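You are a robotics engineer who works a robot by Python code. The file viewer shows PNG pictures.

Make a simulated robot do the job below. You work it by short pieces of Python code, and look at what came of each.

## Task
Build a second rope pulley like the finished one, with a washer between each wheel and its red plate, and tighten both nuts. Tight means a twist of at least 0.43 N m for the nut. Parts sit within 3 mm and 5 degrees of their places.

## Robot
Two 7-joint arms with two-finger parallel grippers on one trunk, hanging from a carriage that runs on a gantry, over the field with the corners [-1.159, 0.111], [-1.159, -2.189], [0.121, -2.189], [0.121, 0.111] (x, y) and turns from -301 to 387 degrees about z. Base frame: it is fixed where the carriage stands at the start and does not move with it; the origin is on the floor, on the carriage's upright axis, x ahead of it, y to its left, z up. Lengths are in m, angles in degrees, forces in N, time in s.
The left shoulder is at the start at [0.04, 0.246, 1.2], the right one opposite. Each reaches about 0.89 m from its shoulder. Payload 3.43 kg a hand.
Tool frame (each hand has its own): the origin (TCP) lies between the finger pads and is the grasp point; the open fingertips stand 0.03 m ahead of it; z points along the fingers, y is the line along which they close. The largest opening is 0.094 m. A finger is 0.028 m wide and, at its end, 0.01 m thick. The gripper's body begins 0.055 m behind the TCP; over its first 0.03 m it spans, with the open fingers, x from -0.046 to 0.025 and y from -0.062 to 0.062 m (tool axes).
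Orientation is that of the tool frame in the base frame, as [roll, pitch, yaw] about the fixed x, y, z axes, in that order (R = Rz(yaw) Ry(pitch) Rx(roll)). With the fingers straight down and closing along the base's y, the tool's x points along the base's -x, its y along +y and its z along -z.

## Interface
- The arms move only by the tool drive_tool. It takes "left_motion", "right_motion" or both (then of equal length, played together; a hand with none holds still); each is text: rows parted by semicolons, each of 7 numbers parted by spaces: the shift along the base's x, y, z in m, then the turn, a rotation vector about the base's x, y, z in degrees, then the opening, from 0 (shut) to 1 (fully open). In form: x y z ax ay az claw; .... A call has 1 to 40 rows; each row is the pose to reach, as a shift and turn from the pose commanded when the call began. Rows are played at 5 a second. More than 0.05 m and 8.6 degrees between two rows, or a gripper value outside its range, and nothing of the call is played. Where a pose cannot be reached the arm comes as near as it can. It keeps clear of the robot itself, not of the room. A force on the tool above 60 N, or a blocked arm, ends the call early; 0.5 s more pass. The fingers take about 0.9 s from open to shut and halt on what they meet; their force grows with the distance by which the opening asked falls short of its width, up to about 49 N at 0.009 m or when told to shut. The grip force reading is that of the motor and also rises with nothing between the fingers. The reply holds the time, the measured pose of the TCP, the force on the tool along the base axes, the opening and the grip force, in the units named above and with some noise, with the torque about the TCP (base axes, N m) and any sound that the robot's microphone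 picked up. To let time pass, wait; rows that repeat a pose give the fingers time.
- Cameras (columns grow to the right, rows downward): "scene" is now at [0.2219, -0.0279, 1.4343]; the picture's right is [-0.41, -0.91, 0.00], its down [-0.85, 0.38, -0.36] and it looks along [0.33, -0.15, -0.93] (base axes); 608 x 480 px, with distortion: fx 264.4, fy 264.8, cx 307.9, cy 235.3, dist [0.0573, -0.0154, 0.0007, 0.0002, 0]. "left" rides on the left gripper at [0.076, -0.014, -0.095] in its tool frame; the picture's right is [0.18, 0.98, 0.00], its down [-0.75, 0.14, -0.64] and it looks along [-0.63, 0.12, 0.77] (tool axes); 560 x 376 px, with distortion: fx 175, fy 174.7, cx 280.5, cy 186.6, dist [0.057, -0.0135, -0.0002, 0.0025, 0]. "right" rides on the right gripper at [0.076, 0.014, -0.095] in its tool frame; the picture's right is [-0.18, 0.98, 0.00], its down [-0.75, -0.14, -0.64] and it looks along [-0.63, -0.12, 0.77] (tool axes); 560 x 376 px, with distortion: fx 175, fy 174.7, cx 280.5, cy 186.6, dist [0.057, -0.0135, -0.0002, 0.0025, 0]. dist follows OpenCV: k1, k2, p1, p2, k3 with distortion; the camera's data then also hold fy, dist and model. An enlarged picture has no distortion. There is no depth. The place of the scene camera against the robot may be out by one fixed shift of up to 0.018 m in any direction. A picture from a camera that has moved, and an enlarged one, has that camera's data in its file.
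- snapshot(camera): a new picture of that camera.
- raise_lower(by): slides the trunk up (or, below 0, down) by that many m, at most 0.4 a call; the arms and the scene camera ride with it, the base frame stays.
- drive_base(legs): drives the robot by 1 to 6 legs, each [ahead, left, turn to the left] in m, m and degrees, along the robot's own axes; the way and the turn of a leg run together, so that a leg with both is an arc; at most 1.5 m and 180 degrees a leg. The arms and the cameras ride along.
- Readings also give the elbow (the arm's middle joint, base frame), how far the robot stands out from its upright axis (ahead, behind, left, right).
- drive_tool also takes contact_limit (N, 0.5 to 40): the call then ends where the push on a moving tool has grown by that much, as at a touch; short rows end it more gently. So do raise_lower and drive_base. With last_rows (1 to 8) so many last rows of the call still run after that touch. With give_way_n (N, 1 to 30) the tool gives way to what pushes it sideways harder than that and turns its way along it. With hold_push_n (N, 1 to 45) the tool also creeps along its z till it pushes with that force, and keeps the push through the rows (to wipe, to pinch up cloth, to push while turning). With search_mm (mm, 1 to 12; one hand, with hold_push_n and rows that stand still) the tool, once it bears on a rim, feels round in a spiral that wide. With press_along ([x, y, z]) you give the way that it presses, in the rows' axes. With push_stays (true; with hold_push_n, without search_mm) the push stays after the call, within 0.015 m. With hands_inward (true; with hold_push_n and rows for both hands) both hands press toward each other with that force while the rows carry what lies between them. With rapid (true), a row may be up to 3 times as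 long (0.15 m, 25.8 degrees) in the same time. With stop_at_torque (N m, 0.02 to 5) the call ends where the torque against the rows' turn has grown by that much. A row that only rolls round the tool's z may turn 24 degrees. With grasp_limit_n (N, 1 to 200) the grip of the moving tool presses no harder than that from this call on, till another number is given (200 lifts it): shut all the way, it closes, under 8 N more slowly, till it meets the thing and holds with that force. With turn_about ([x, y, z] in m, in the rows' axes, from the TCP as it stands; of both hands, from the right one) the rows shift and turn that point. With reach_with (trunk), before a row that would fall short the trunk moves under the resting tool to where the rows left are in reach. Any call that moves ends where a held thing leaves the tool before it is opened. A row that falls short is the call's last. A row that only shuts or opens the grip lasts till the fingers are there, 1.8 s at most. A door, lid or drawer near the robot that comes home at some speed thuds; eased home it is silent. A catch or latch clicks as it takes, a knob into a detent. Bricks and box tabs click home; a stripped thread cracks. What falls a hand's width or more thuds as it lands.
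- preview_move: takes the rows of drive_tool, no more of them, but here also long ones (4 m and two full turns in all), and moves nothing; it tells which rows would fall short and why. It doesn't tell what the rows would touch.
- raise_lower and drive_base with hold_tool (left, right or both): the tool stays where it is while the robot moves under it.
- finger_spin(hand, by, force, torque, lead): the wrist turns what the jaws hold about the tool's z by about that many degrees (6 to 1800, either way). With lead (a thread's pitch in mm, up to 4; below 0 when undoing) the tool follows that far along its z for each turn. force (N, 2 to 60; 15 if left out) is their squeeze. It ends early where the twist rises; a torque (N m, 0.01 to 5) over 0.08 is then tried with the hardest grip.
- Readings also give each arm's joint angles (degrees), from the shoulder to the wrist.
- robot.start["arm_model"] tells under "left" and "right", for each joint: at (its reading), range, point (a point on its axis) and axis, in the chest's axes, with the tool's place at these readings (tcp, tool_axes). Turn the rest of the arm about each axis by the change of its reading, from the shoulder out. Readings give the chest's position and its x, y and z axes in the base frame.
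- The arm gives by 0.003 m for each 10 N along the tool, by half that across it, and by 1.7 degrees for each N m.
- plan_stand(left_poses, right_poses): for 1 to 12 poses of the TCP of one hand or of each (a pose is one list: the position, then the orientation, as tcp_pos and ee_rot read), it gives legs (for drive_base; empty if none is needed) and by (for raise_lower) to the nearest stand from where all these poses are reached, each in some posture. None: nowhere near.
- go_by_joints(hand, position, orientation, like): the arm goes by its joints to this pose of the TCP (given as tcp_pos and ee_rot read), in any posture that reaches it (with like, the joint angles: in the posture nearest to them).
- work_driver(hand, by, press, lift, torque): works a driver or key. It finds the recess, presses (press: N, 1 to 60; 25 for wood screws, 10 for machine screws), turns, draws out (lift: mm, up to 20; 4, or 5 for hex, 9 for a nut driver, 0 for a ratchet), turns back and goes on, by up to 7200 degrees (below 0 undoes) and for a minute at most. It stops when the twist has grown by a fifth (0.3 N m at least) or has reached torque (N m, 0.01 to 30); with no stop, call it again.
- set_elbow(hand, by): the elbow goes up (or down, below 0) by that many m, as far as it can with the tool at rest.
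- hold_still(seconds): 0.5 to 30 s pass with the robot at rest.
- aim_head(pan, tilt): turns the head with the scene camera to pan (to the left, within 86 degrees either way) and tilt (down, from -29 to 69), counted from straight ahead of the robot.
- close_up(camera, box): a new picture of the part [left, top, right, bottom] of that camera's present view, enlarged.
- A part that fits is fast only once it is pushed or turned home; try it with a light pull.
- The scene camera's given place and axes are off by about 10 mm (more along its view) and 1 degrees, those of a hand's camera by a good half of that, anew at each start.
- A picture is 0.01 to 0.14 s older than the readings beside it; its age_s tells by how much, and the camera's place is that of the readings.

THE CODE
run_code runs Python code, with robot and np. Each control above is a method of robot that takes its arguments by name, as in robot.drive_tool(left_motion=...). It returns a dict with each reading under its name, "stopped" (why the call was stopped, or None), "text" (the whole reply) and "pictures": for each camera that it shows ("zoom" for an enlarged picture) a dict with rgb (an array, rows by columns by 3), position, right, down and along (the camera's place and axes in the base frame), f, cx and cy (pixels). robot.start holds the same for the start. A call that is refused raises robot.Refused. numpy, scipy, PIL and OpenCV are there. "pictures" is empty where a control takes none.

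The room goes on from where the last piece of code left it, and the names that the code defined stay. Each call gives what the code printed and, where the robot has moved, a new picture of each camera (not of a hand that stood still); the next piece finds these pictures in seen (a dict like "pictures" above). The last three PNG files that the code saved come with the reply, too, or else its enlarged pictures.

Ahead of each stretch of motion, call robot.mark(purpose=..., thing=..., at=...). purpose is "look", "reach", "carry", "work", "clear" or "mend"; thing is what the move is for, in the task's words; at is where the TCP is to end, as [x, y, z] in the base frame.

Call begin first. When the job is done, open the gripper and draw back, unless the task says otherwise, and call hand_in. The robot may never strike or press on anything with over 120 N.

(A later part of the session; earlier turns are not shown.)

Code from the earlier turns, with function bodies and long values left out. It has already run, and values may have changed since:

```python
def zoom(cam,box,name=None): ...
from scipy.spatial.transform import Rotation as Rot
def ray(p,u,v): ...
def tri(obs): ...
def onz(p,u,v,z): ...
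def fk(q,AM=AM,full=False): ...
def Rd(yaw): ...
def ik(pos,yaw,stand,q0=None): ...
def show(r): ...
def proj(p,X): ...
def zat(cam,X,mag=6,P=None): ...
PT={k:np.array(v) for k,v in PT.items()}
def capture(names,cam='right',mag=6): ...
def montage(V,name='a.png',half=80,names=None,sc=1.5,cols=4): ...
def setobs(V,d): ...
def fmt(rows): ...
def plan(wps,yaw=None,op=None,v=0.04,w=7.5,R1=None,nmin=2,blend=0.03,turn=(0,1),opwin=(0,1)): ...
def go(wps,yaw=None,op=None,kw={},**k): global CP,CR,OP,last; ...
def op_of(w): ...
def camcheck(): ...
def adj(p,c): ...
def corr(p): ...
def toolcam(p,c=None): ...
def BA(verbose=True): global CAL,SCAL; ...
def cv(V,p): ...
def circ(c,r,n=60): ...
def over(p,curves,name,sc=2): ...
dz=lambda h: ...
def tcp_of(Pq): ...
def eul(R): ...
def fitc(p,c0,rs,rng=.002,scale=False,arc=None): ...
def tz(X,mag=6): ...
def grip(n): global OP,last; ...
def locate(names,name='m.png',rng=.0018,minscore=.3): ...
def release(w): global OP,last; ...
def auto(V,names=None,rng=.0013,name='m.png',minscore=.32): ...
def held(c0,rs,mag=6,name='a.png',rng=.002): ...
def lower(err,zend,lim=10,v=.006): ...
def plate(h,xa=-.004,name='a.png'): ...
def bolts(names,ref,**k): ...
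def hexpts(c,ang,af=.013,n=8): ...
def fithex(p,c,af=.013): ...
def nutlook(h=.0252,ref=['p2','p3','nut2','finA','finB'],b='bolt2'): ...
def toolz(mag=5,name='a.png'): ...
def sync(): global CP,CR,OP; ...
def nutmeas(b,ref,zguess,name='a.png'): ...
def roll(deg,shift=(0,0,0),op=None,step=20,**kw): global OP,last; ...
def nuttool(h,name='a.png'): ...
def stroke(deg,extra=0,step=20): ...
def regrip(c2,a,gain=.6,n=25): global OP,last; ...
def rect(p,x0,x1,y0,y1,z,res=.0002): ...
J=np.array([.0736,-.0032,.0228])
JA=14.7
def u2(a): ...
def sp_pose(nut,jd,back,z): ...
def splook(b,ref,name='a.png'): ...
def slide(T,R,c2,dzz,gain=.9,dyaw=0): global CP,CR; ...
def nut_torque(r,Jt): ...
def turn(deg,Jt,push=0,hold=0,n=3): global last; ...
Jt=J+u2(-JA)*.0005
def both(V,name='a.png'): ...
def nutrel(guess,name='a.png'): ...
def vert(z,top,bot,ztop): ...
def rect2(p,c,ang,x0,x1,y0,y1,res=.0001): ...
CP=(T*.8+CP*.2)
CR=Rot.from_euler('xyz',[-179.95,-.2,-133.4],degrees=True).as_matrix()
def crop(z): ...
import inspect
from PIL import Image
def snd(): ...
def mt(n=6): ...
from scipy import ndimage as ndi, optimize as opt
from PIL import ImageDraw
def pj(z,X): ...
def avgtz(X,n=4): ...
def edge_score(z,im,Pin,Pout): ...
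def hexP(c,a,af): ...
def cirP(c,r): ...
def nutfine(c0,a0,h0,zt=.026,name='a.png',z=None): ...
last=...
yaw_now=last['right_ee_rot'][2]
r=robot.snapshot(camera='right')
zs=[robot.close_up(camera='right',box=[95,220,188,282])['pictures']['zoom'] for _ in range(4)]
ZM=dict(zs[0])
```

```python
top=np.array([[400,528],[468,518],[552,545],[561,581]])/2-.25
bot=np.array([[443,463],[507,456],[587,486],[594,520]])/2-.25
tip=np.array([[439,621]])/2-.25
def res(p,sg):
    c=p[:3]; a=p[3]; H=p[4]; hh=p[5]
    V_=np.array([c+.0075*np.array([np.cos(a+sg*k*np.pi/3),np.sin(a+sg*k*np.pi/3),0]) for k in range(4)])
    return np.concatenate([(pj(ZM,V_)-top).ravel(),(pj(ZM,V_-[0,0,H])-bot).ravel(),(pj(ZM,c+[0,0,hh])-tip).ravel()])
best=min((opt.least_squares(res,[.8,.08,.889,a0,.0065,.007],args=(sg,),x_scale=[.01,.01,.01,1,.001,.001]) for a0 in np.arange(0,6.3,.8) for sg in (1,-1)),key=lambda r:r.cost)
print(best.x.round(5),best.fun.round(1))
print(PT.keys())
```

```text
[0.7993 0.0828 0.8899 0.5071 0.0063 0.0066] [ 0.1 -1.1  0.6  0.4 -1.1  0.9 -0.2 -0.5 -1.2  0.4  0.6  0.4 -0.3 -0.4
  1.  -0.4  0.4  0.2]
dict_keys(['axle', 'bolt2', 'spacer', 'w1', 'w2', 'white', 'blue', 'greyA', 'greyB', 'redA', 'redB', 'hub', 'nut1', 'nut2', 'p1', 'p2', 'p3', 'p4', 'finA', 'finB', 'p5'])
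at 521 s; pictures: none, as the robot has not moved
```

```python
z=tz([.03,0,.048],2.2)
def dots(z,sets,name,sc=2):
    I=Image.fromarray(z['rgb'].astype(np.uint8)); I=I.resize((I.width*sc,I.height*sc),Image.BICUBIC); D=ImageDraw.Draw(I)
    for P,col in sets:
        for u,v in pj(z,P): D.ellipse([sc*u,sc*v,sc*u+1.5,sc*v+1.5],fill=col)
    I.save(name)
line=np.array([[x,0,.0486] for x in np.linspace(-.08,.08,80)])
dots(z,[(line,'red'),(cirP(np.array([J[0],J[1],.0486]),.0065),'lime')],'a.png')
print(J,JA,Jt,CP,Rot.from_matrix(CR).as_euler('xyz',degrees=True) if isinstance(CR,np.ndarray) else CR)
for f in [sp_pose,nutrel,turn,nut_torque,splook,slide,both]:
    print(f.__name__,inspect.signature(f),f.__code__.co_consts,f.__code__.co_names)
```

```text
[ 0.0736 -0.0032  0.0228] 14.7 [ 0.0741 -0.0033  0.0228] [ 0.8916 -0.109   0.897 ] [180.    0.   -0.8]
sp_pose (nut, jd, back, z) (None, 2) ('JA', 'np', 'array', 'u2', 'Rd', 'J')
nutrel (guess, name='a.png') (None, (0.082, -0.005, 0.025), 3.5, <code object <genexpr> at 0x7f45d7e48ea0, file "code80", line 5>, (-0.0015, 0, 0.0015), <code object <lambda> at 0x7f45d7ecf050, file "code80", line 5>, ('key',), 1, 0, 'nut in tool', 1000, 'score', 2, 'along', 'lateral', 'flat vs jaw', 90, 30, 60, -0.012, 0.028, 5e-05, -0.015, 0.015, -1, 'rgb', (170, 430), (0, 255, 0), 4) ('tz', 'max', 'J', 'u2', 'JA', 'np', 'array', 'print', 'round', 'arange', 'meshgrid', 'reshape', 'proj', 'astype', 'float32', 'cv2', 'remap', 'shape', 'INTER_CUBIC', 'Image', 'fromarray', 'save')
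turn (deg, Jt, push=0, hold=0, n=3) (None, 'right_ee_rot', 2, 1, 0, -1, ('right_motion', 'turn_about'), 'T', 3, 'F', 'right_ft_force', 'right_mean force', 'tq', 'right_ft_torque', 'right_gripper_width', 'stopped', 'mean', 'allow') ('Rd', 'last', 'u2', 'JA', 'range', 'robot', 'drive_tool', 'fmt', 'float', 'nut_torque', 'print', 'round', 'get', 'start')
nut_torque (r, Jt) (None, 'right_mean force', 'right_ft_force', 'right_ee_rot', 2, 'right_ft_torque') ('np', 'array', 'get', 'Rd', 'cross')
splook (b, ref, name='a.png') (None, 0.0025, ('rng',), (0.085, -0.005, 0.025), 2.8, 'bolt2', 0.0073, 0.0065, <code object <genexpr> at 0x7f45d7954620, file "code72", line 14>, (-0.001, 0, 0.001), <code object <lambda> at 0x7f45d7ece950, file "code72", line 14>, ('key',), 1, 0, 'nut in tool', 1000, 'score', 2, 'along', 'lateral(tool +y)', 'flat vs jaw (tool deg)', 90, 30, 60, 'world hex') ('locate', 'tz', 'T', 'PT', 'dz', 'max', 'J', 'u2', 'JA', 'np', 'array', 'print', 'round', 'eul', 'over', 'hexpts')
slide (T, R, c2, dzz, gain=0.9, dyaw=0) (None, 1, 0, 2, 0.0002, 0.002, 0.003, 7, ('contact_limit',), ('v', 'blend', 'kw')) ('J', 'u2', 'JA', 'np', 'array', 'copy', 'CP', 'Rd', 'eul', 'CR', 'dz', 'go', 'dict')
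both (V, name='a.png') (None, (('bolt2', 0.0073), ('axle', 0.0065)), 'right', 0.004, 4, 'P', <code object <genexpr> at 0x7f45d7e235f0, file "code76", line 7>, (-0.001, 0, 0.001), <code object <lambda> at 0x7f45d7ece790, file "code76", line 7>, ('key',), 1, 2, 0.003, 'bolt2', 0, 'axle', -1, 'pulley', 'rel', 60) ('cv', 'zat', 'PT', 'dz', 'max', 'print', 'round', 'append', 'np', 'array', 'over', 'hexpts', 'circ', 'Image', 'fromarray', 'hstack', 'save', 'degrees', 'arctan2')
at 521 s; pictures: a.png
```

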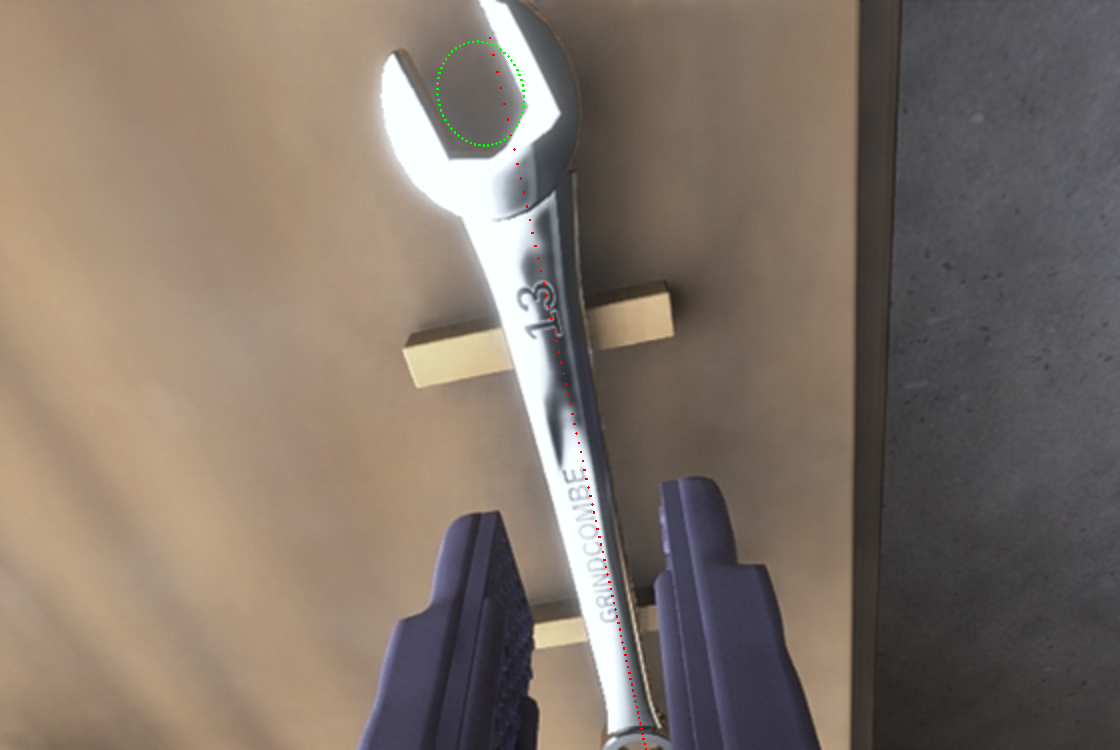

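```python
go([[0.8913,-0.1085,0.8712]],kw=dict(contact_limit=6))
grip(200)
z=tz([.06,0,.023],2.4)
dots(z,[(cirP(J,.0065),'lime'),(np.array([[x,0,.0228] for x in np.linspace(0,.08,40)]),'red')],'a.png')
```

```text
{'clock': 522.0, 'stopped': None, 'tcp_pos': [0.8915, -0.1107, 0.8717], 'ee_rot': [-179.9, 0.9, -0.8], 'ft_force': [0.1, -0.8, 1.0], 'ft_torque': [0.01, -0.01, 0.0], 'gripper_width': 0.028, 'finger_force': 0.0, 'joint angles': [78.3, 48.9, -108.0, 40.8, -66.6, 15.3, -38.4]}
   right joints allow a turn about the tool's z of : [230.0, -150.0]
{'clock': 523.0, 'stopped': None, 'tcp_pos': [0.8916, -0.1108, 0.8716], 'ee_rot': [-179.9, 0.8, -0.8], 'ft_force': [-0.5, -1.1, 0.2], 'ft_torque': [0.0, 0.0, -0.03], 'gripper_width': 0.0127, 'finger_force': 49.5, 'joint angles': [78.3, 48.9, -108.0, 40.8, -66.6, 15.3, -38.4]}
   left_mean force : [-0.01, -0.2, 0.12]
   right_mean force : [-0.1, -0.21, -0.06]
   right joints allow a turn about the tool's z of : [230.0, -150.0]
at 523 s; pictures: scene, right, a.png
```

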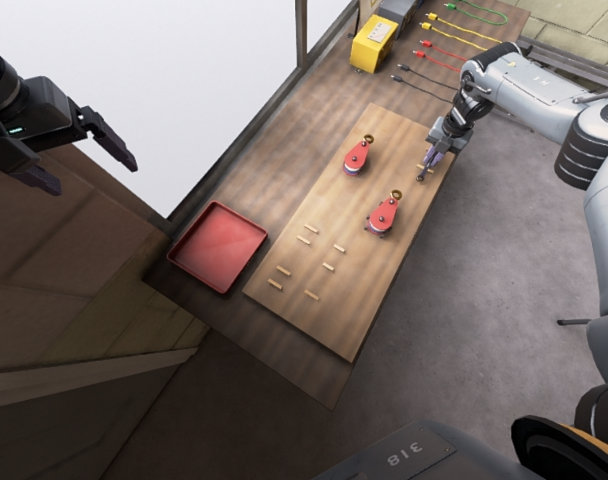

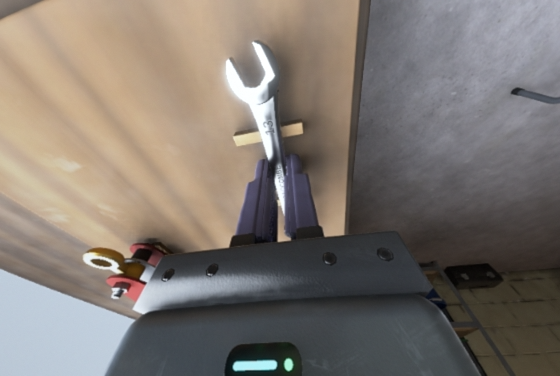

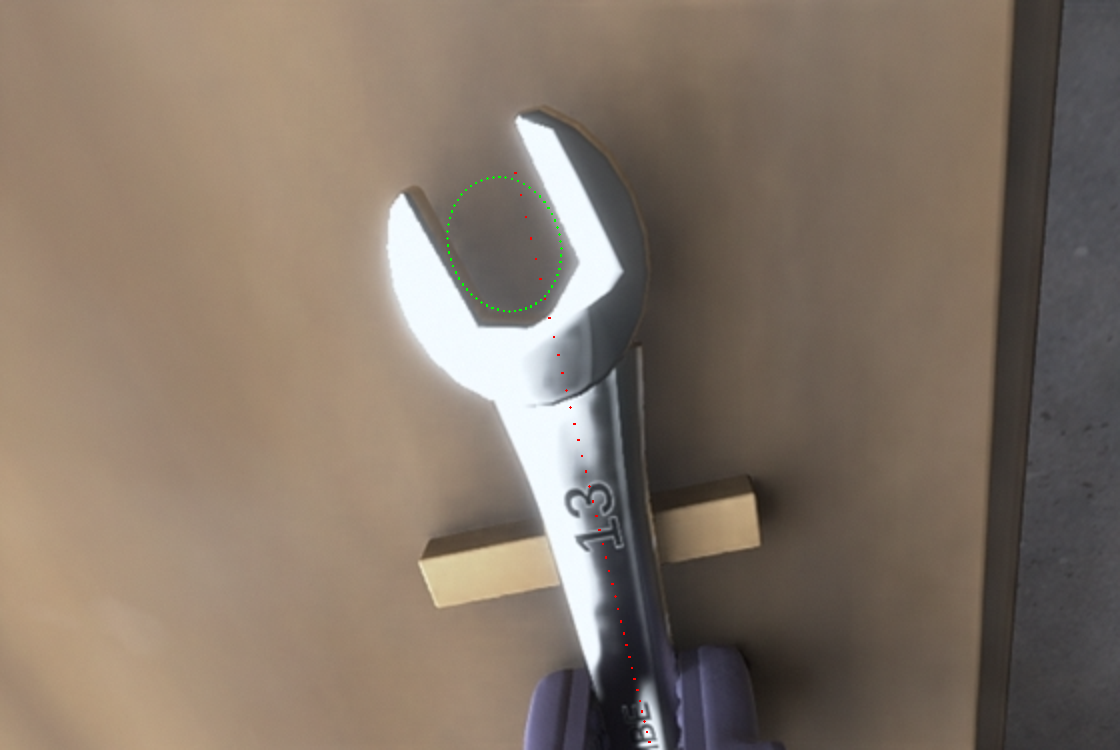

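```python
J=np.array([.0730,-.0030,.0226]); Jt=np.array([.0735,-.0031,.0226])
nutw=np.array([0.6768,-0.0678,0.8878]); jd=63.3
pos,yaw=sp_pose(nutw,jd,0.020,0.9135); print(pos,yaw)
robot.mark(purpose='carry',thing='spanner',at=[float(v) for v in pos])
OP=0
go([[CP[0],CP[1],0.945],[pos[0],pos[1],0.945],pos],yaw=yaw)
try:
    out=nutrel(np.array([J[0]+.0193,J[1]-.005,.0257])); print(out)
except Exception as e:
    import traceback; traceback.print_exc()
```

```text
[ 0.6218 -0.1424  0.9135] 48.599999999999994
{'clock': 526.1, 'stopped': None, 'tcp_pos': [0.6227, -0.1434, 0.915], 'ee_rot': [179.8, 0.5, 48.4], 'ft_force': [-0.5, 0.5, -0.4], 'ft_torque': [-0.03, 0.02, 0.02], 'gripper_width': 0.0127, 'finger_force': 49.1, 'joint angles': [87.3, 73.9, -110.7, 120.1, -70.3, -11.8, -39.4]}
   right joints allow a turn about the tool's z of : [210.0, -130.0]
nut in tool [91.7 -9.2 25.7] score 0.75 along 19.7 lateral -1.24 flat vs jaw -0.4
(array([ 0.0917, -0.0092,  0.0257]), np.float64(14.860198172364935))
at 526 s; pictures: scene, right, a.png
```

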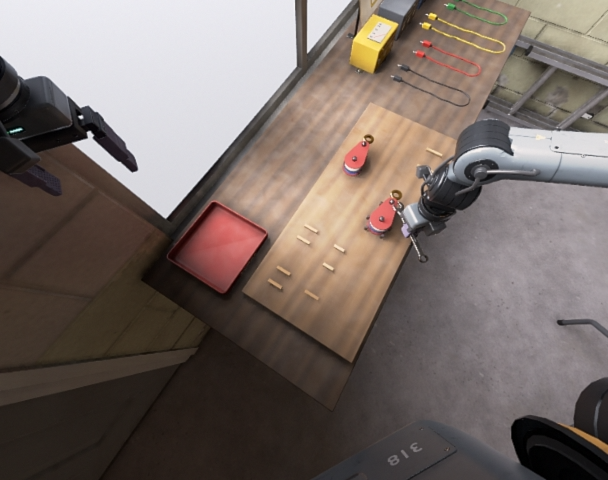

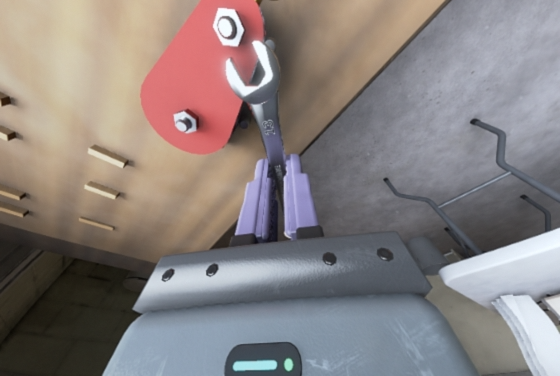

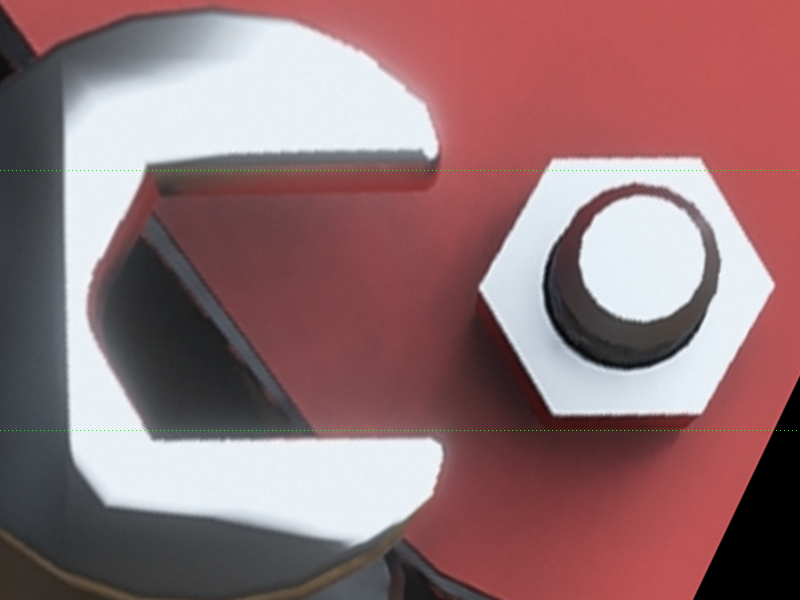

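```python
pos,yaw=sp_pose(nutw,123.3,0.020,0.9135)
robot.mark(purpose='carry',thing='spanner',at=[float(v) for v in pos])
piv=Rd(last['right_ee_rot'][2])@np.array([.0917,-.0092,.0257])
sh=Rd(108.6)@np.array([-.0003,-.0011,0])
rows=[[*(sh*(i+1)/8),0,0,60*(i+1)/8,0] for i in range(8)]
last=robot.drive_tool(right_motion=fmt(rows),turn_about=[float(v) for v in piv]); show(last)
out=nutrel(np.array([J[0]+.0193,J[1]-.005,.0262])); print(out)
```

```text
{'clock': 528.1, 'stopped': None, 'tcp_pos': [0.7124, -0.1514, 0.9134], 'ee_rot': [179.9, 0.4, 108.4], 'ft_force': [-0.5, 0.4, -0.7], 'ft_torque': [-0.04, 0.02, 0.01], 'gripper_width': 0.0127, 'finger_force': 49.2, 'joint angles': [87.9, 75.5, -109.5, 104.9, -69.7, -6.2, -115.3]}
   right joints allow a turn about the tool's z of : [290.0, -60.0]
nut in tool [90.8 -8.7 26.2] score 0.57 along 18.7 lateral -0.95 flat vs jaw -0.6
(array([ 0.0908, -0.0087,  0.0262]), np.float64(14.680949428157625))
at 528 s; pictures: scene, right, a.png
```

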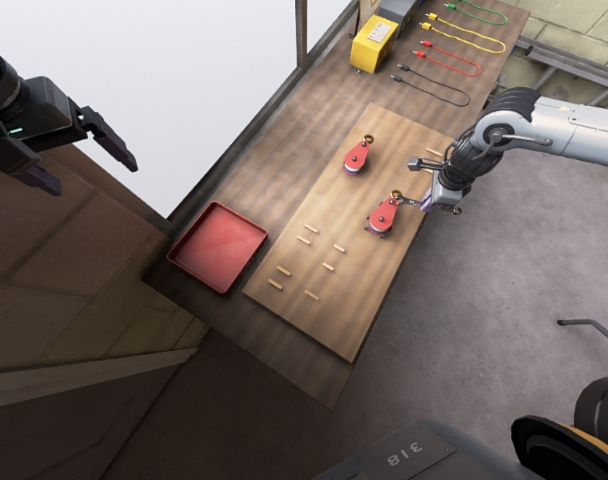

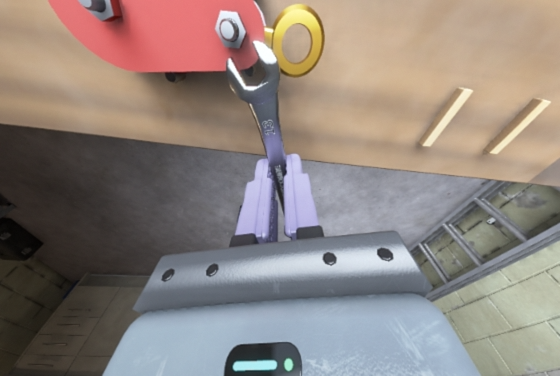

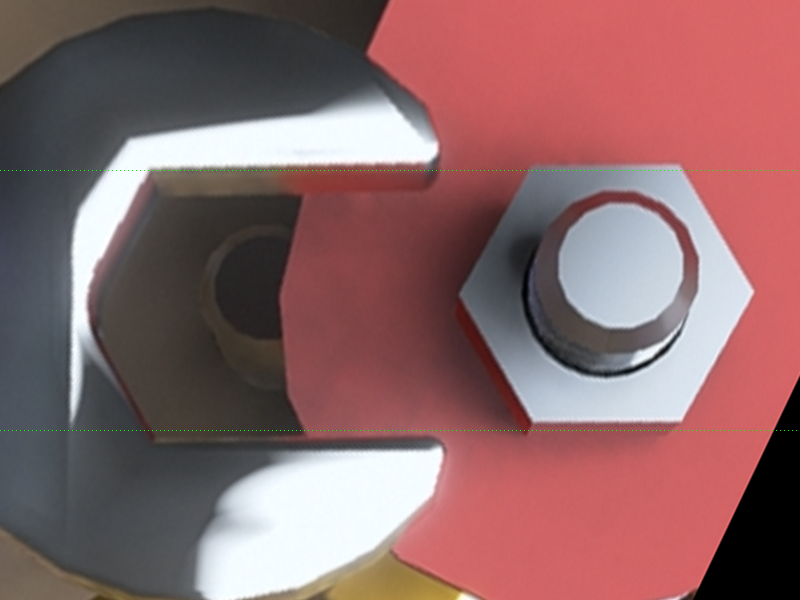

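```python
Rt=Rd(last['right_ee_rot'][2])
ja=np.radians(JA); ua=Rt@np.array([np.cos(ja),-np.sin(ja),0]); ul=Rt@np.array([np.sin(ja),np.cos(ja),0])
end=ua*.0182+ul*-.00105+[0,0,-.0008]
robot.mark(purpose='work',thing="nut of the eye's bolt",at=[float(v) for v in np.array(last['right_tcp_pos'])+end])
rows=[[*(ua*s+ul*-.00105*min(1,s/.002)+np.array([0,0,-.0008])*min(1,s/.004)),0,0,0,0] for s in [.001,.002,.004,.006,.008,.010,.012,.014,.016,.0182]]
last=robot.drive_tool(right_motion=fmt(rows),contact_limit=4); show(last)
out=nutrel(np.array([J[0],J[1],.025])); print(out)
```

```text
{'clock': 530.0, 'stopped': "stopped in row 7 (right hand): the force on the tool changed by as much as was asked; the commanded pose now lies on the row's line, as far along as the tool got", 'tcp_pos': [0.7074, -0.1488, 0.9121], 'ee_rot': [179.6, 0.8, 108.1], 'ft_force': [1.8, -1.5, -0.7], 'ft_torque': [-0.05, -0.07, -0.11], 'gripper_width': 0.0127, 'finger_force': 48.9, 'joint angles': [87.5, 74.7, -109.3, 105.5, -69.9, -7.0, -113.5]}
   right joints allow a turn about the tool's z of : [280.0, -60.0]
   stopped in row 7 (right hand) : the force on the tool changed by as much as was asked; the commanded pose now lies on the row's line, as far along as the tool got
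nut in tool [72.  -3.4 25. ] score 0.36 along -0.9 lateral -0.66 flat vs jaw -1.3
(array([ 0.072 , -0.0034,  0.025 ]), np.float64(13.98092112725654))
at 530 s; pictures: scene, right, a.png
```

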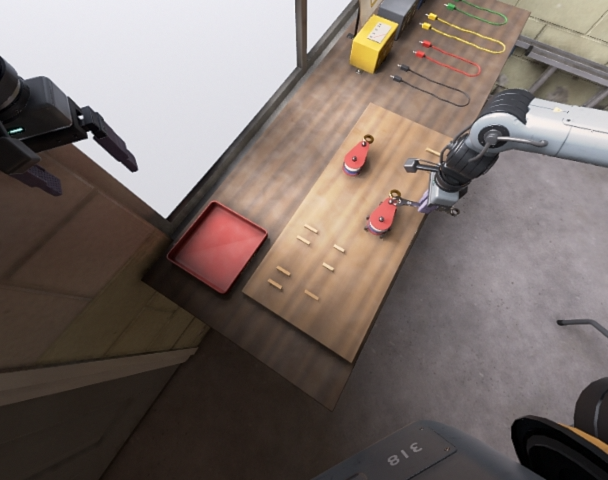

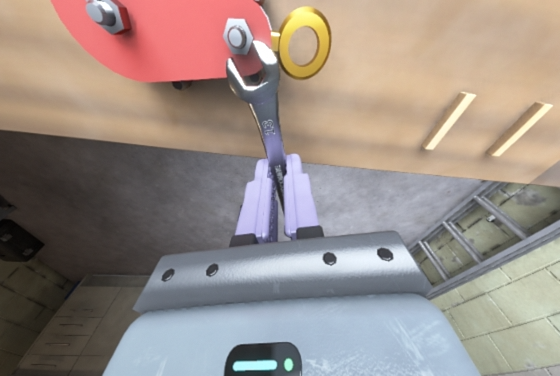

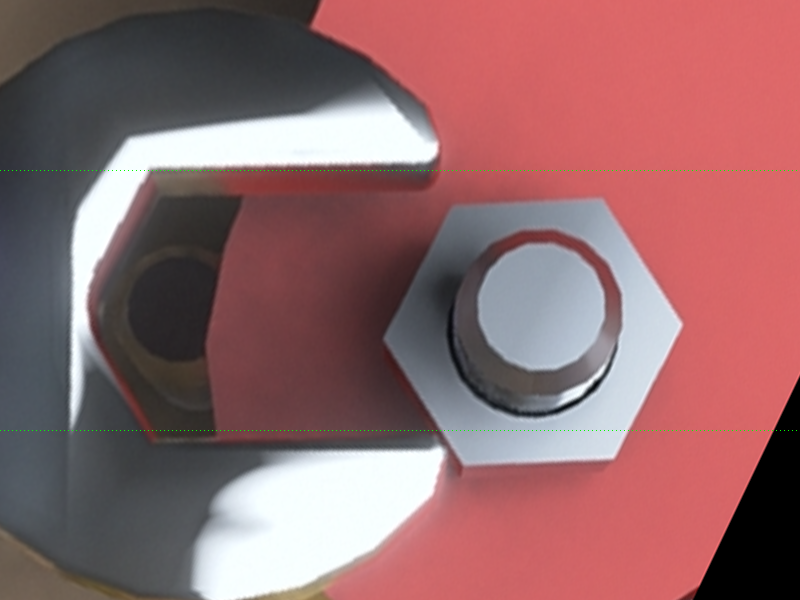

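```python
rows=[[*(ua*-.001+ul*.0006),0,0,0.3,0],[*(ua*-.001+ul*.0012+np.array([0,0,.0005])),0,0,0.6,0]]
last=robot.drive_tool(right_motion=fmt(rows)); show(last)
out=nutrel(np.array([J[0]+.0145,J[1]-.0035,.025])); print(out)
```

```text
{'clock': 530.6, 'stopped': None, 'tcp_pos': [0.7084, -0.147, 0.9134], 'ee_rot': [179.7, 0.5, 108.8], 'ft_force': [0.9, -1.3, -1.0], 'ft_torque': [-0.06, -0.02, -0.08], 'gripper_width': 0.0127, 'finger_force': 49.3, 'joint angles': [87.6, 75.0, -109.2, 105.5, -69.7, -6.8, -114.6]}
   right joints allow a turn about the tool's z of : [290.0, -60.0]
nut in tool [88.1 -5.  25. ] score 0.55 along 15.1 lateral 1.9 flat vs jaw -1.9
(array([ 0.0881, -0.005 ,  0.025 ]), np.float64(13.37570286951555))
at 531 s; pictures: scene, a.png
```

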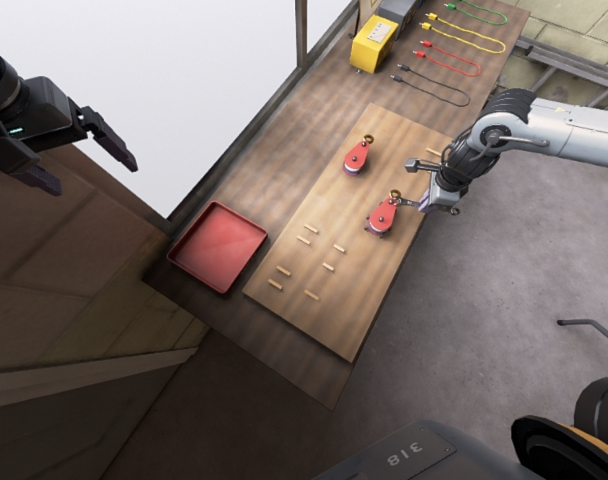

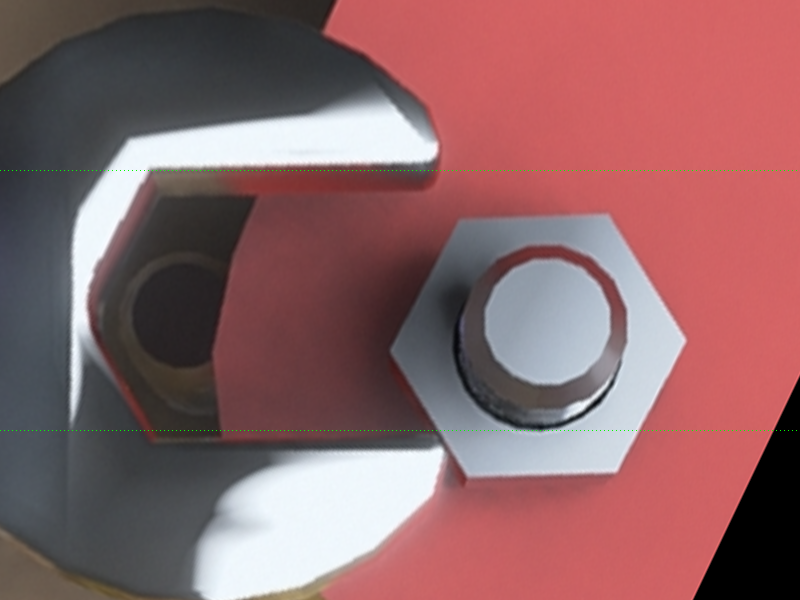

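```python
rows=[[*(ua*-.001+ul*.001),0,0,0,0],[*(ua*-.001+ul*.0019),0,0,0,0]]
last=robot.drive_tool(right_motion=fmt(rows)); show(last)
out=nutrel(np.array([J[0]+.015,J[1]-.0038,.025])); print(out)
```

```text
{'clock': 531.2, 'stopped': None, 'tcp_pos': [0.7095, -0.149, 0.9144], 'ee_rot': [179.6, 0.5, 109.0], 'ft_force': [-0.3, -0.7, -0.6], 'ft_torque': [-0.01, 0.01, 0.0], 'gripper_width': 0.0127, 'finger_force': 48.7, 'joint angles': [87.6, 75.1, -109.1, 105.2, -69.7, -6.5, -115.1]}
   right joints allow a turn about the tool's z of : [290.0, -50.0]
nut in tool [88.9 -6.  25. ] score 0.57 along 16.2 lateral 1.13 flat vs jaw -2.0
(array([ 0.0889, -0.006 ,  0.025 ]), np.float64(13.316512317306909))
at 531 s; pictures: scene, a.png
```

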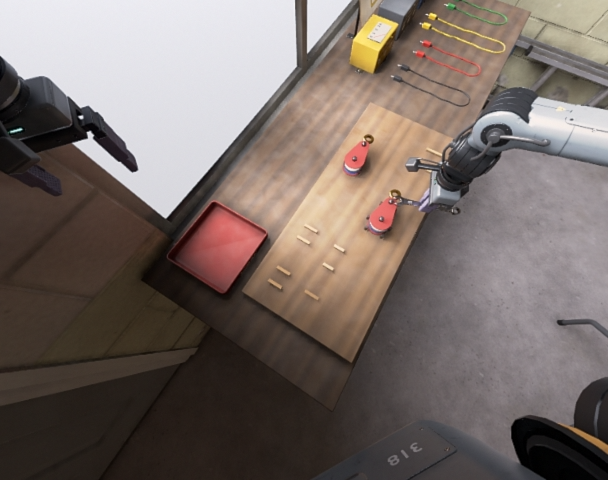

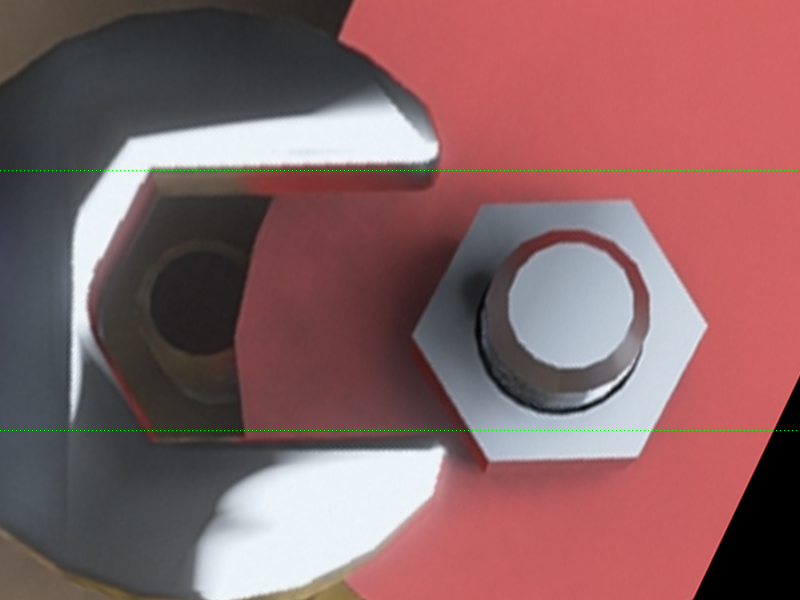

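```python
piv=Rd(last['right_ee_rot'][2])@out[0]
rows=[[*(ua*.0003+ul*.0007),0,0,0.8,0],[*(ua*.002+ul*.0008+np.array([0,0,-.0004])),0,0,1.5,0]]
last=robot.drive_tool(right_motion=fmt(rows),turn_about=[float(v) for v in piv]); show(last)
out=nutrel(np.array([J[0]+.0135,J[1]-.0035,.025])); print(out)
```

```text
{'clock': 532.1, 'stopped': None, 'tcp_pos': [0.7123, -0.1458, 0.9129], 'ee_rot': [179.6, 0.6, 110.8], 'ft_force': [-0.5, -0.6, -1.3], 'ft_torque': [-0.02, 0.0, -0.03], 'gripper_width': 0.0127, 'finger_force': 48.8, 'joint angles': [87.6, 74.5, -109.1, 104.5, -69.6, -6.3, -117.0]}
   right joints allow a turn about the tool's z of : [290.0, -50.0]
nut in tool [86.8 -6.4 25. ] score 0.55 along 14.2 lateral 0.25 flat vs jaw -0.1
(array([ 0.0868, -0.0064,  0.025 ]), np.float64(15.178640614613755))
at 532 s; pictures: scene, right, a.png
```

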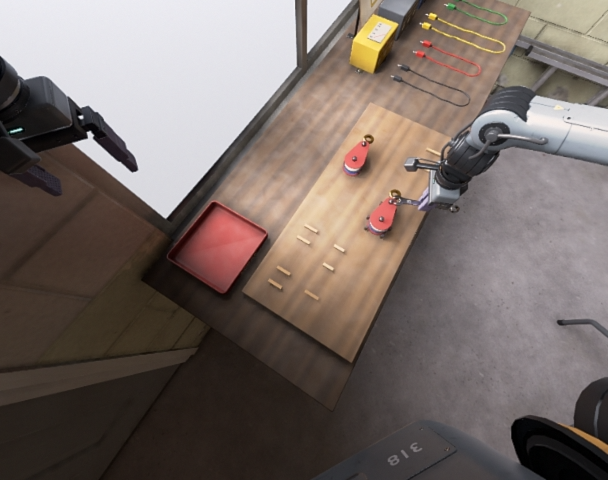

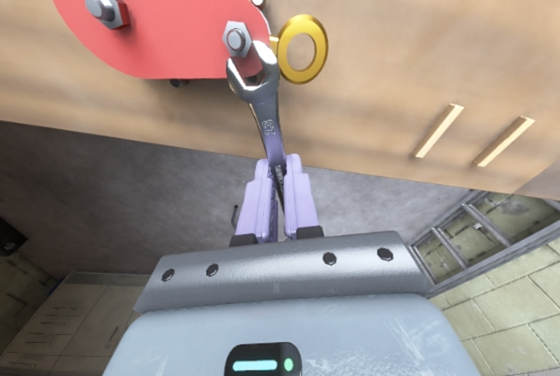

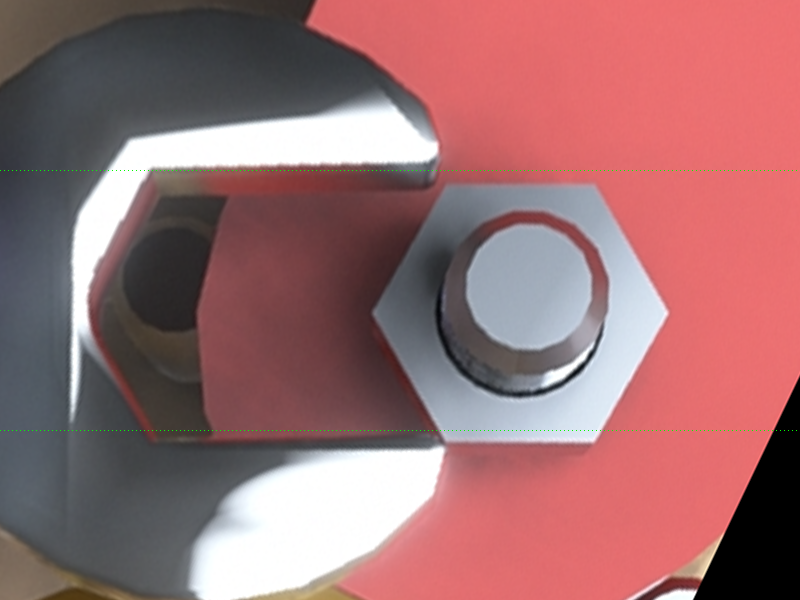

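```python
Rt=Rd(last['right_ee_rot'][2])
ua=Rt@np.array([np.cos(ja),-np.sin(ja),0]); ul=Rt@np.array([np.sin(ja),np.cos(ja),0])
rows=[[*(ua*s+ul*.0002),0,0,0,0] for s in [.0015,.003,.005,.007,.009,.011,.0135]]
last=robot.drive_tool(right_motion=fmt(rows),contact_limit=4); show(last)
out=nutrel(np.array([J[0],J[1],.025])); print(out)
```

```text
{'clock': 533.8, 'stopped': None, 'tcp_pos': [0.7044, -0.1357, 0.9131], 'ee_rot': [179.8, 0.5, 111.0], 'ft_force': [-1.4, -1.3, -0.5], 'ft_torque': [-0.05, 0.02, 0.12], 'gripper_width': 0.0127, 'finger_force': 48.6, 'joint angles': [87.2, 72.8, -108.7, 104.7, -69.9, -6.5, -115.2]}
   right joints allow a turn about the tool's z of : [290.0, -60.0]
nut in tool [74. -3. 25.] score 0.43 along 1.0 lateral 0.21 flat vs jaw 1.9
(array([ 0.074, -0.003,  0.025]), np.float64(17.154560641712592))
at 534 s; pictures: scene, right, a.png
```

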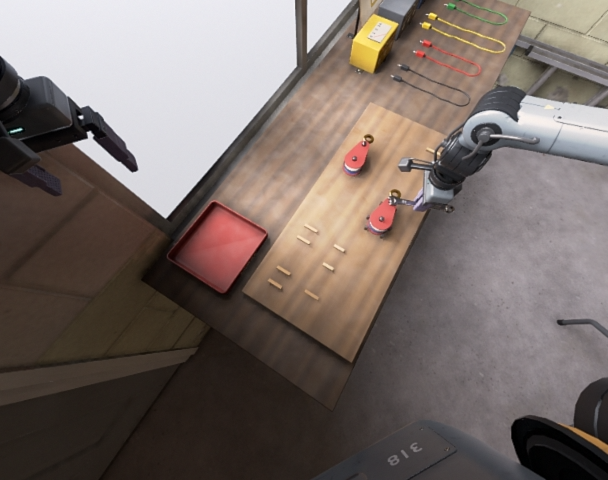

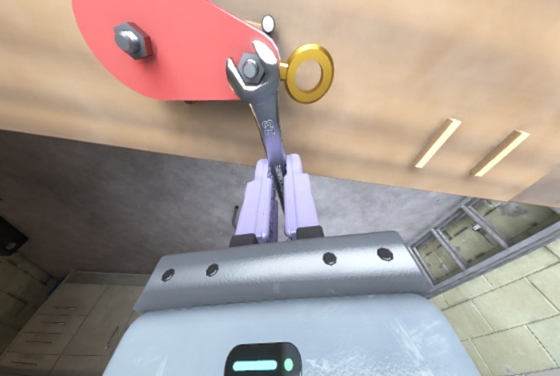

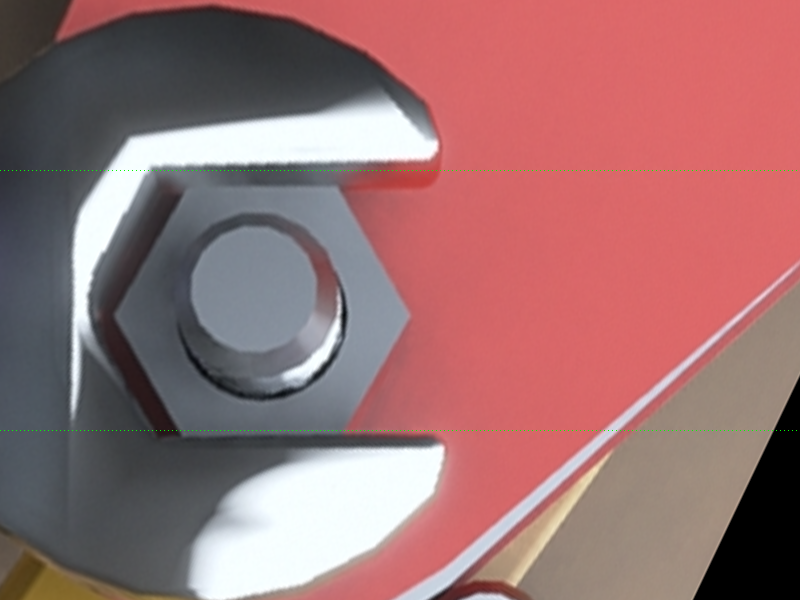

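```python
Jt=np.array([.074,-.003,.0226])
def tipfit(c0,rng=2.5):
    z=avgtz(c0,2); im=ndi.gaussian_filter(z['rgb'].astype(float),(.7,.7,0))
    def g(p):
        cb=np.array([p[0]/1e3,p[1]/1e3,c0[2]]); return -edge_score(z,im,cirP(cb,.00285),cirP(cb,.00315))
    b0=min(([x,y] for x in c0[0]*1e3+np.arange(-rng,rng+.01,.2) for y in c0[1]*1e3+np.arange(-rng,rng+.01,.2)),key=g)
    r=opt.minimize(g,b0,method='Nelder-Mead',options=dict(initial_simplex=np.vstack([b0,b0+np.eye(2)*.1])))
    return np.array([r.x[0]/1e3,r.x[1]/1e3,c0[2]]),z,im
def relang(name=None):
    yaw=last['right_ee_rot'][2]; zt=.0178
    cb,z,im=tipfit(np.array([Jt[0],Jt[1],zt]),1.6)
    ca,za,_=tipfit(cb+Rd(yaw).T@np.array([-.061,0,0]),3)
    c=cb+[0,0,.0074]
    A=np.arange(0,60,.25); sc=[edge_score(z,im,hexP(c,a,.0127),hexP(c,a,.0133)) for a in A]
    a0=A[int(np.argmax(sc))]
    r=opt.minimize(lambda p:-edge_score(z,im,hexP(c+[p[0]/1e3,p[1]/1e3,0],p[2]*5,.0127),hexP(c+[p[0]/1e3,p[1]/1e3,0],p[2]*5,.0133)),[0,0,a0/5],method='Nelder-Mead',options=dict(initial_simplex=np.vstack([[0,0,a0/5],[0,0,a0/5]+np.eye(3)*.1])))
    a=r.x[2]*5
    pd=np.degrees(np.arctan2(*(cb-ca)[[1,0]]))
    if name: dots(z,[(hexP(c+[r.x[0]/1e3,r.x[1]/1e3,0],a,.013),'cyan'),(cirP(cb,.003),'lime')],name)
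    print('   nut',(cb[:2]*1e3).round(1),'hex(tool)',round(a,1),'pulley world',round(yaw-pd,1),'dist',round(np.linalg.norm(cb-ca)*1e3,1),'rel',round((pd-a)%60,1))
    return (pd-a)%60
relang('a.png')
for d in (-3,-2,-1.5,-1.5,-1.5,-1.5):
    T_=turn(d,Jt); snd(); relang('b.png')
    if T_>0.6: break
```

```text
nut [73.9 -2.9] hex(tool) 16.3 pulley world 0.4 dist 60.8 rel 34.3
108.0 T 0.05 F [-1.2, -2.2, -0.9] None tq [0.0, 0.04, 0.19] 0.0127 None {}
   nut [73.6 -2.9] hex(tool) 12.8 pulley world 0.7 dist 60.4 rel 34.5
106.2 T 0.222 F [-0.9, -1.5, -0.4] None tq [0.01, -0.02, 0.32] 0.0127 None {}
   nut [73.7 -2.9] hex(tool) 11.6 pulley world -0.0 dist 60.6 rel 34.6
104.9 T 0.265 F [-0.8, -3.1, 0.3] None tq [0.0, 0.04, 0.39] 0.0127 None {}
   nut [73.7 -3.2] hex(tool) 11.6 pulley world -1.0 dist 60.6 rel 34.3
103.6 T 0.491 F [1.3, -3.5, 0.6] None tq [0.01, 0.0, 0.47] 0.0127 None {}
   nut [73.8 -3.4] hex(tool) 11.9 pulley world -2.0 dist 60.6 rel 33.7
102.0 T 0.531 F [1.3, -2.3, 0.9] None tq [0.0, 0.05, 0.48] 0.0127 None {}
   nut [73.8 -3.6] hex(tool) 11.1 pulley world -1.9 dist 60.5 rel 32.9
100.6 T 0.52 F [1.1, -3.0, -0.7] None tq [-0.08, -0.14, 0.49] 0.0127 None {}
   nut [73.7 -3.7] hex(tool) 11.1 pulley world -2.0 dist 60.8 rel 31.5
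at 540 s; pictures: scene, right, a.png, b.png
```

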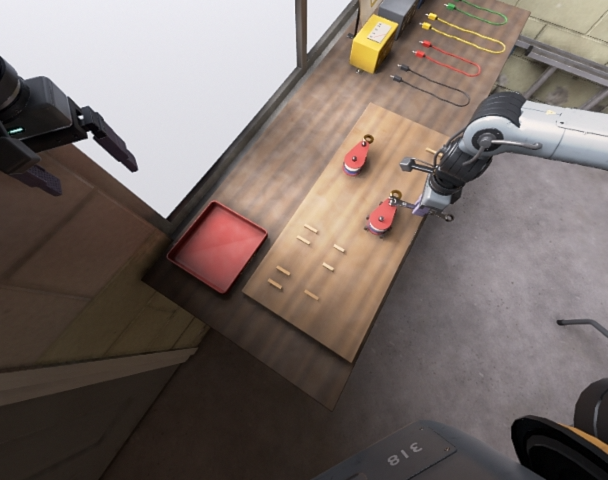

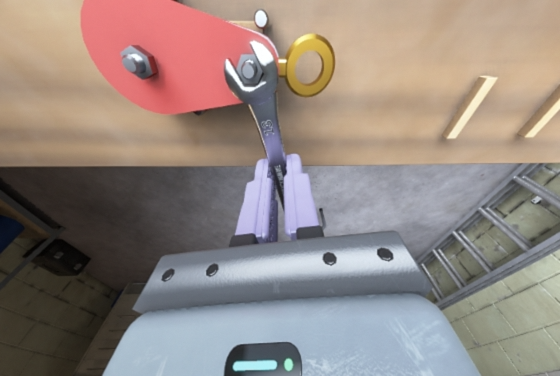

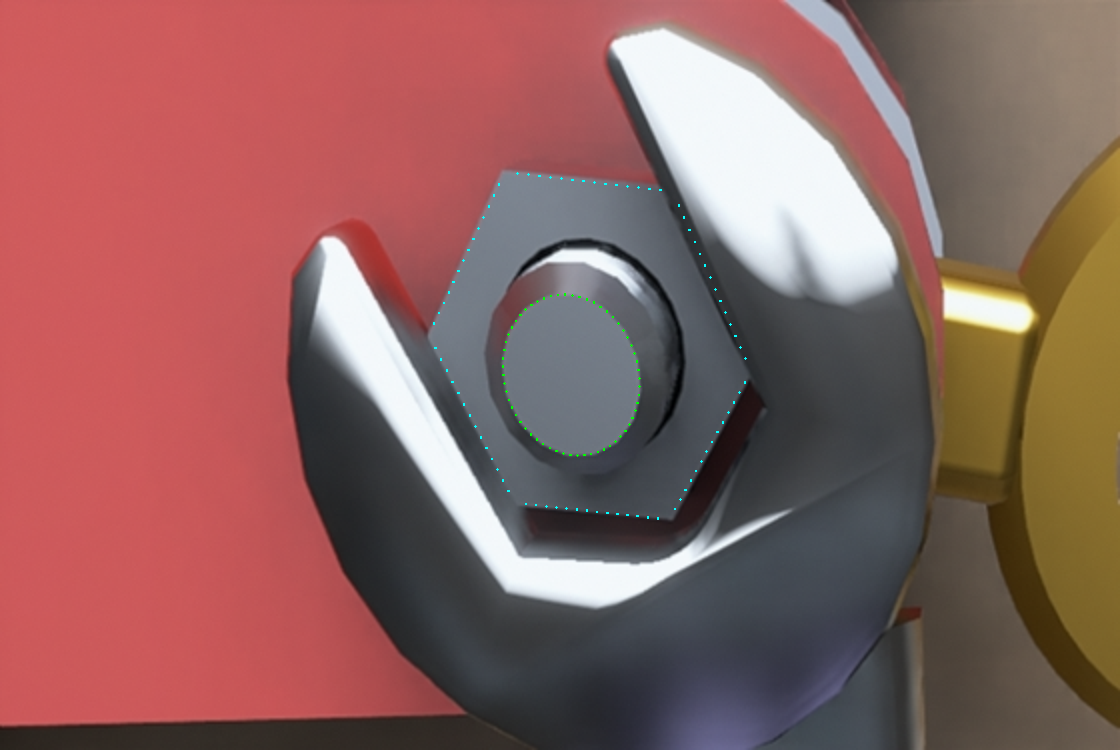

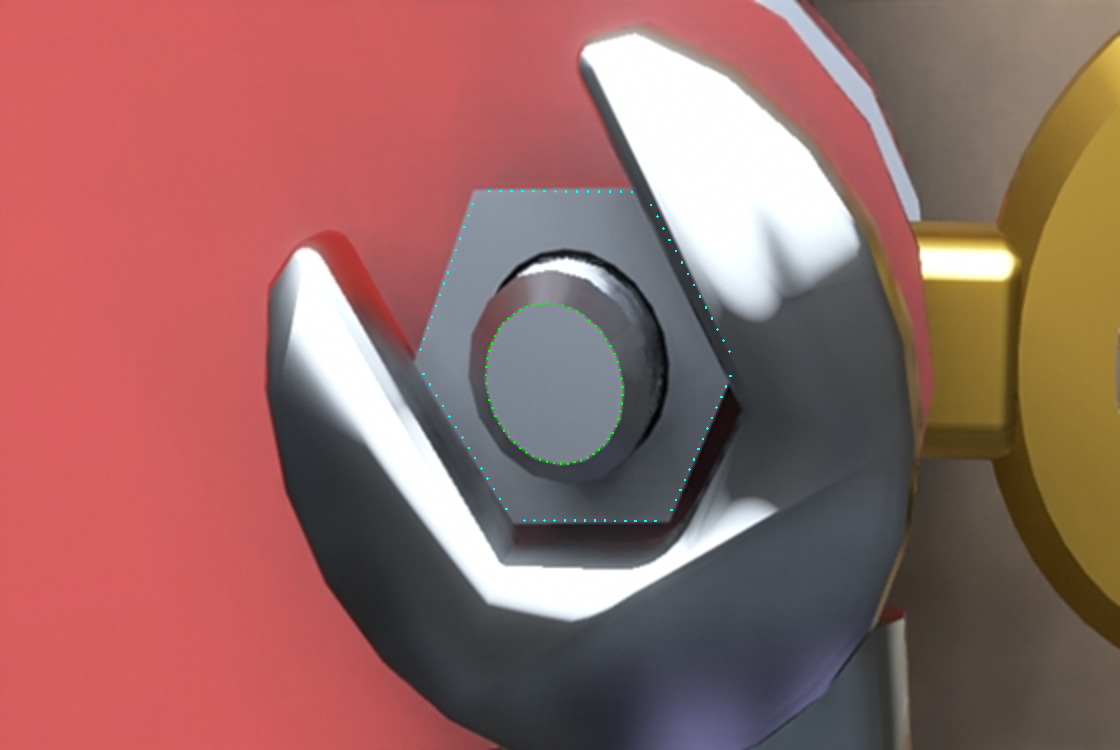

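```python
for i in range(6):
    T_=turn(-2,Jt,push=-0.0004 if i==0 else 0); snd(); relang('b.png')
    if T_>0.8 or np.linalg.norm(last['right_ft_force'][:2])>6: break
```

```text
98.6 T 0.573 F [1.7, -3.6, 0.6] None tq [-0.04, 0.06, 0.5] 0.0127 None {}
   nut [73.7 -3.7] hex(tool) 11.5 pulley world -1.9 dist 60.8 rel 29.1
96.4 T 0.57 F [1.9, -3.5, -1.1] None tq [-0.14, -0.06, 0.47] 0.0127 None {}
   nut [73.7 -3.7] hex(tool) 11.5 pulley world -2.0 dist 60.8 rel 26.9
94.8 T 0.577 F [1.4, -3.9, 0.3] None tq [-0.05, -0.02, 0.51] 0.0127 None {}
   nut [73.7 -3.7] hex(tool) 11.1 pulley world -2.0 dist 60.8 rel 25.7
92.9 T 0.583 F [0.7, -4.3, 1.3] None tq [-0.03, 0.0, 0.56] 0.0127 None {}
   nut [73.7 -3.8] hex(tool) 11.2 pulley world -1.9 dist 60.8 rel 23.6
90.7 T 0.571 F [0.9, -3.9, 0.1] None tq [-0.08, -0.02, 0.52] 0.0127 None {}
   nut [73.7 -3.8] hex(tool) 11.3 pulley world -1.9 dist 60.8 rel 21.2
89.0 T 0.74 F [2.0, -4.7, -0.1] None tq [-0.1, -0.07, 0.6] 0.0127 None {}
   nut [73.7 -3.8] hex(tool) 11.1 pulley world -1.8 dist 60.8 rel 19.7
at 545 s; pictures: scene, right, b.png
```

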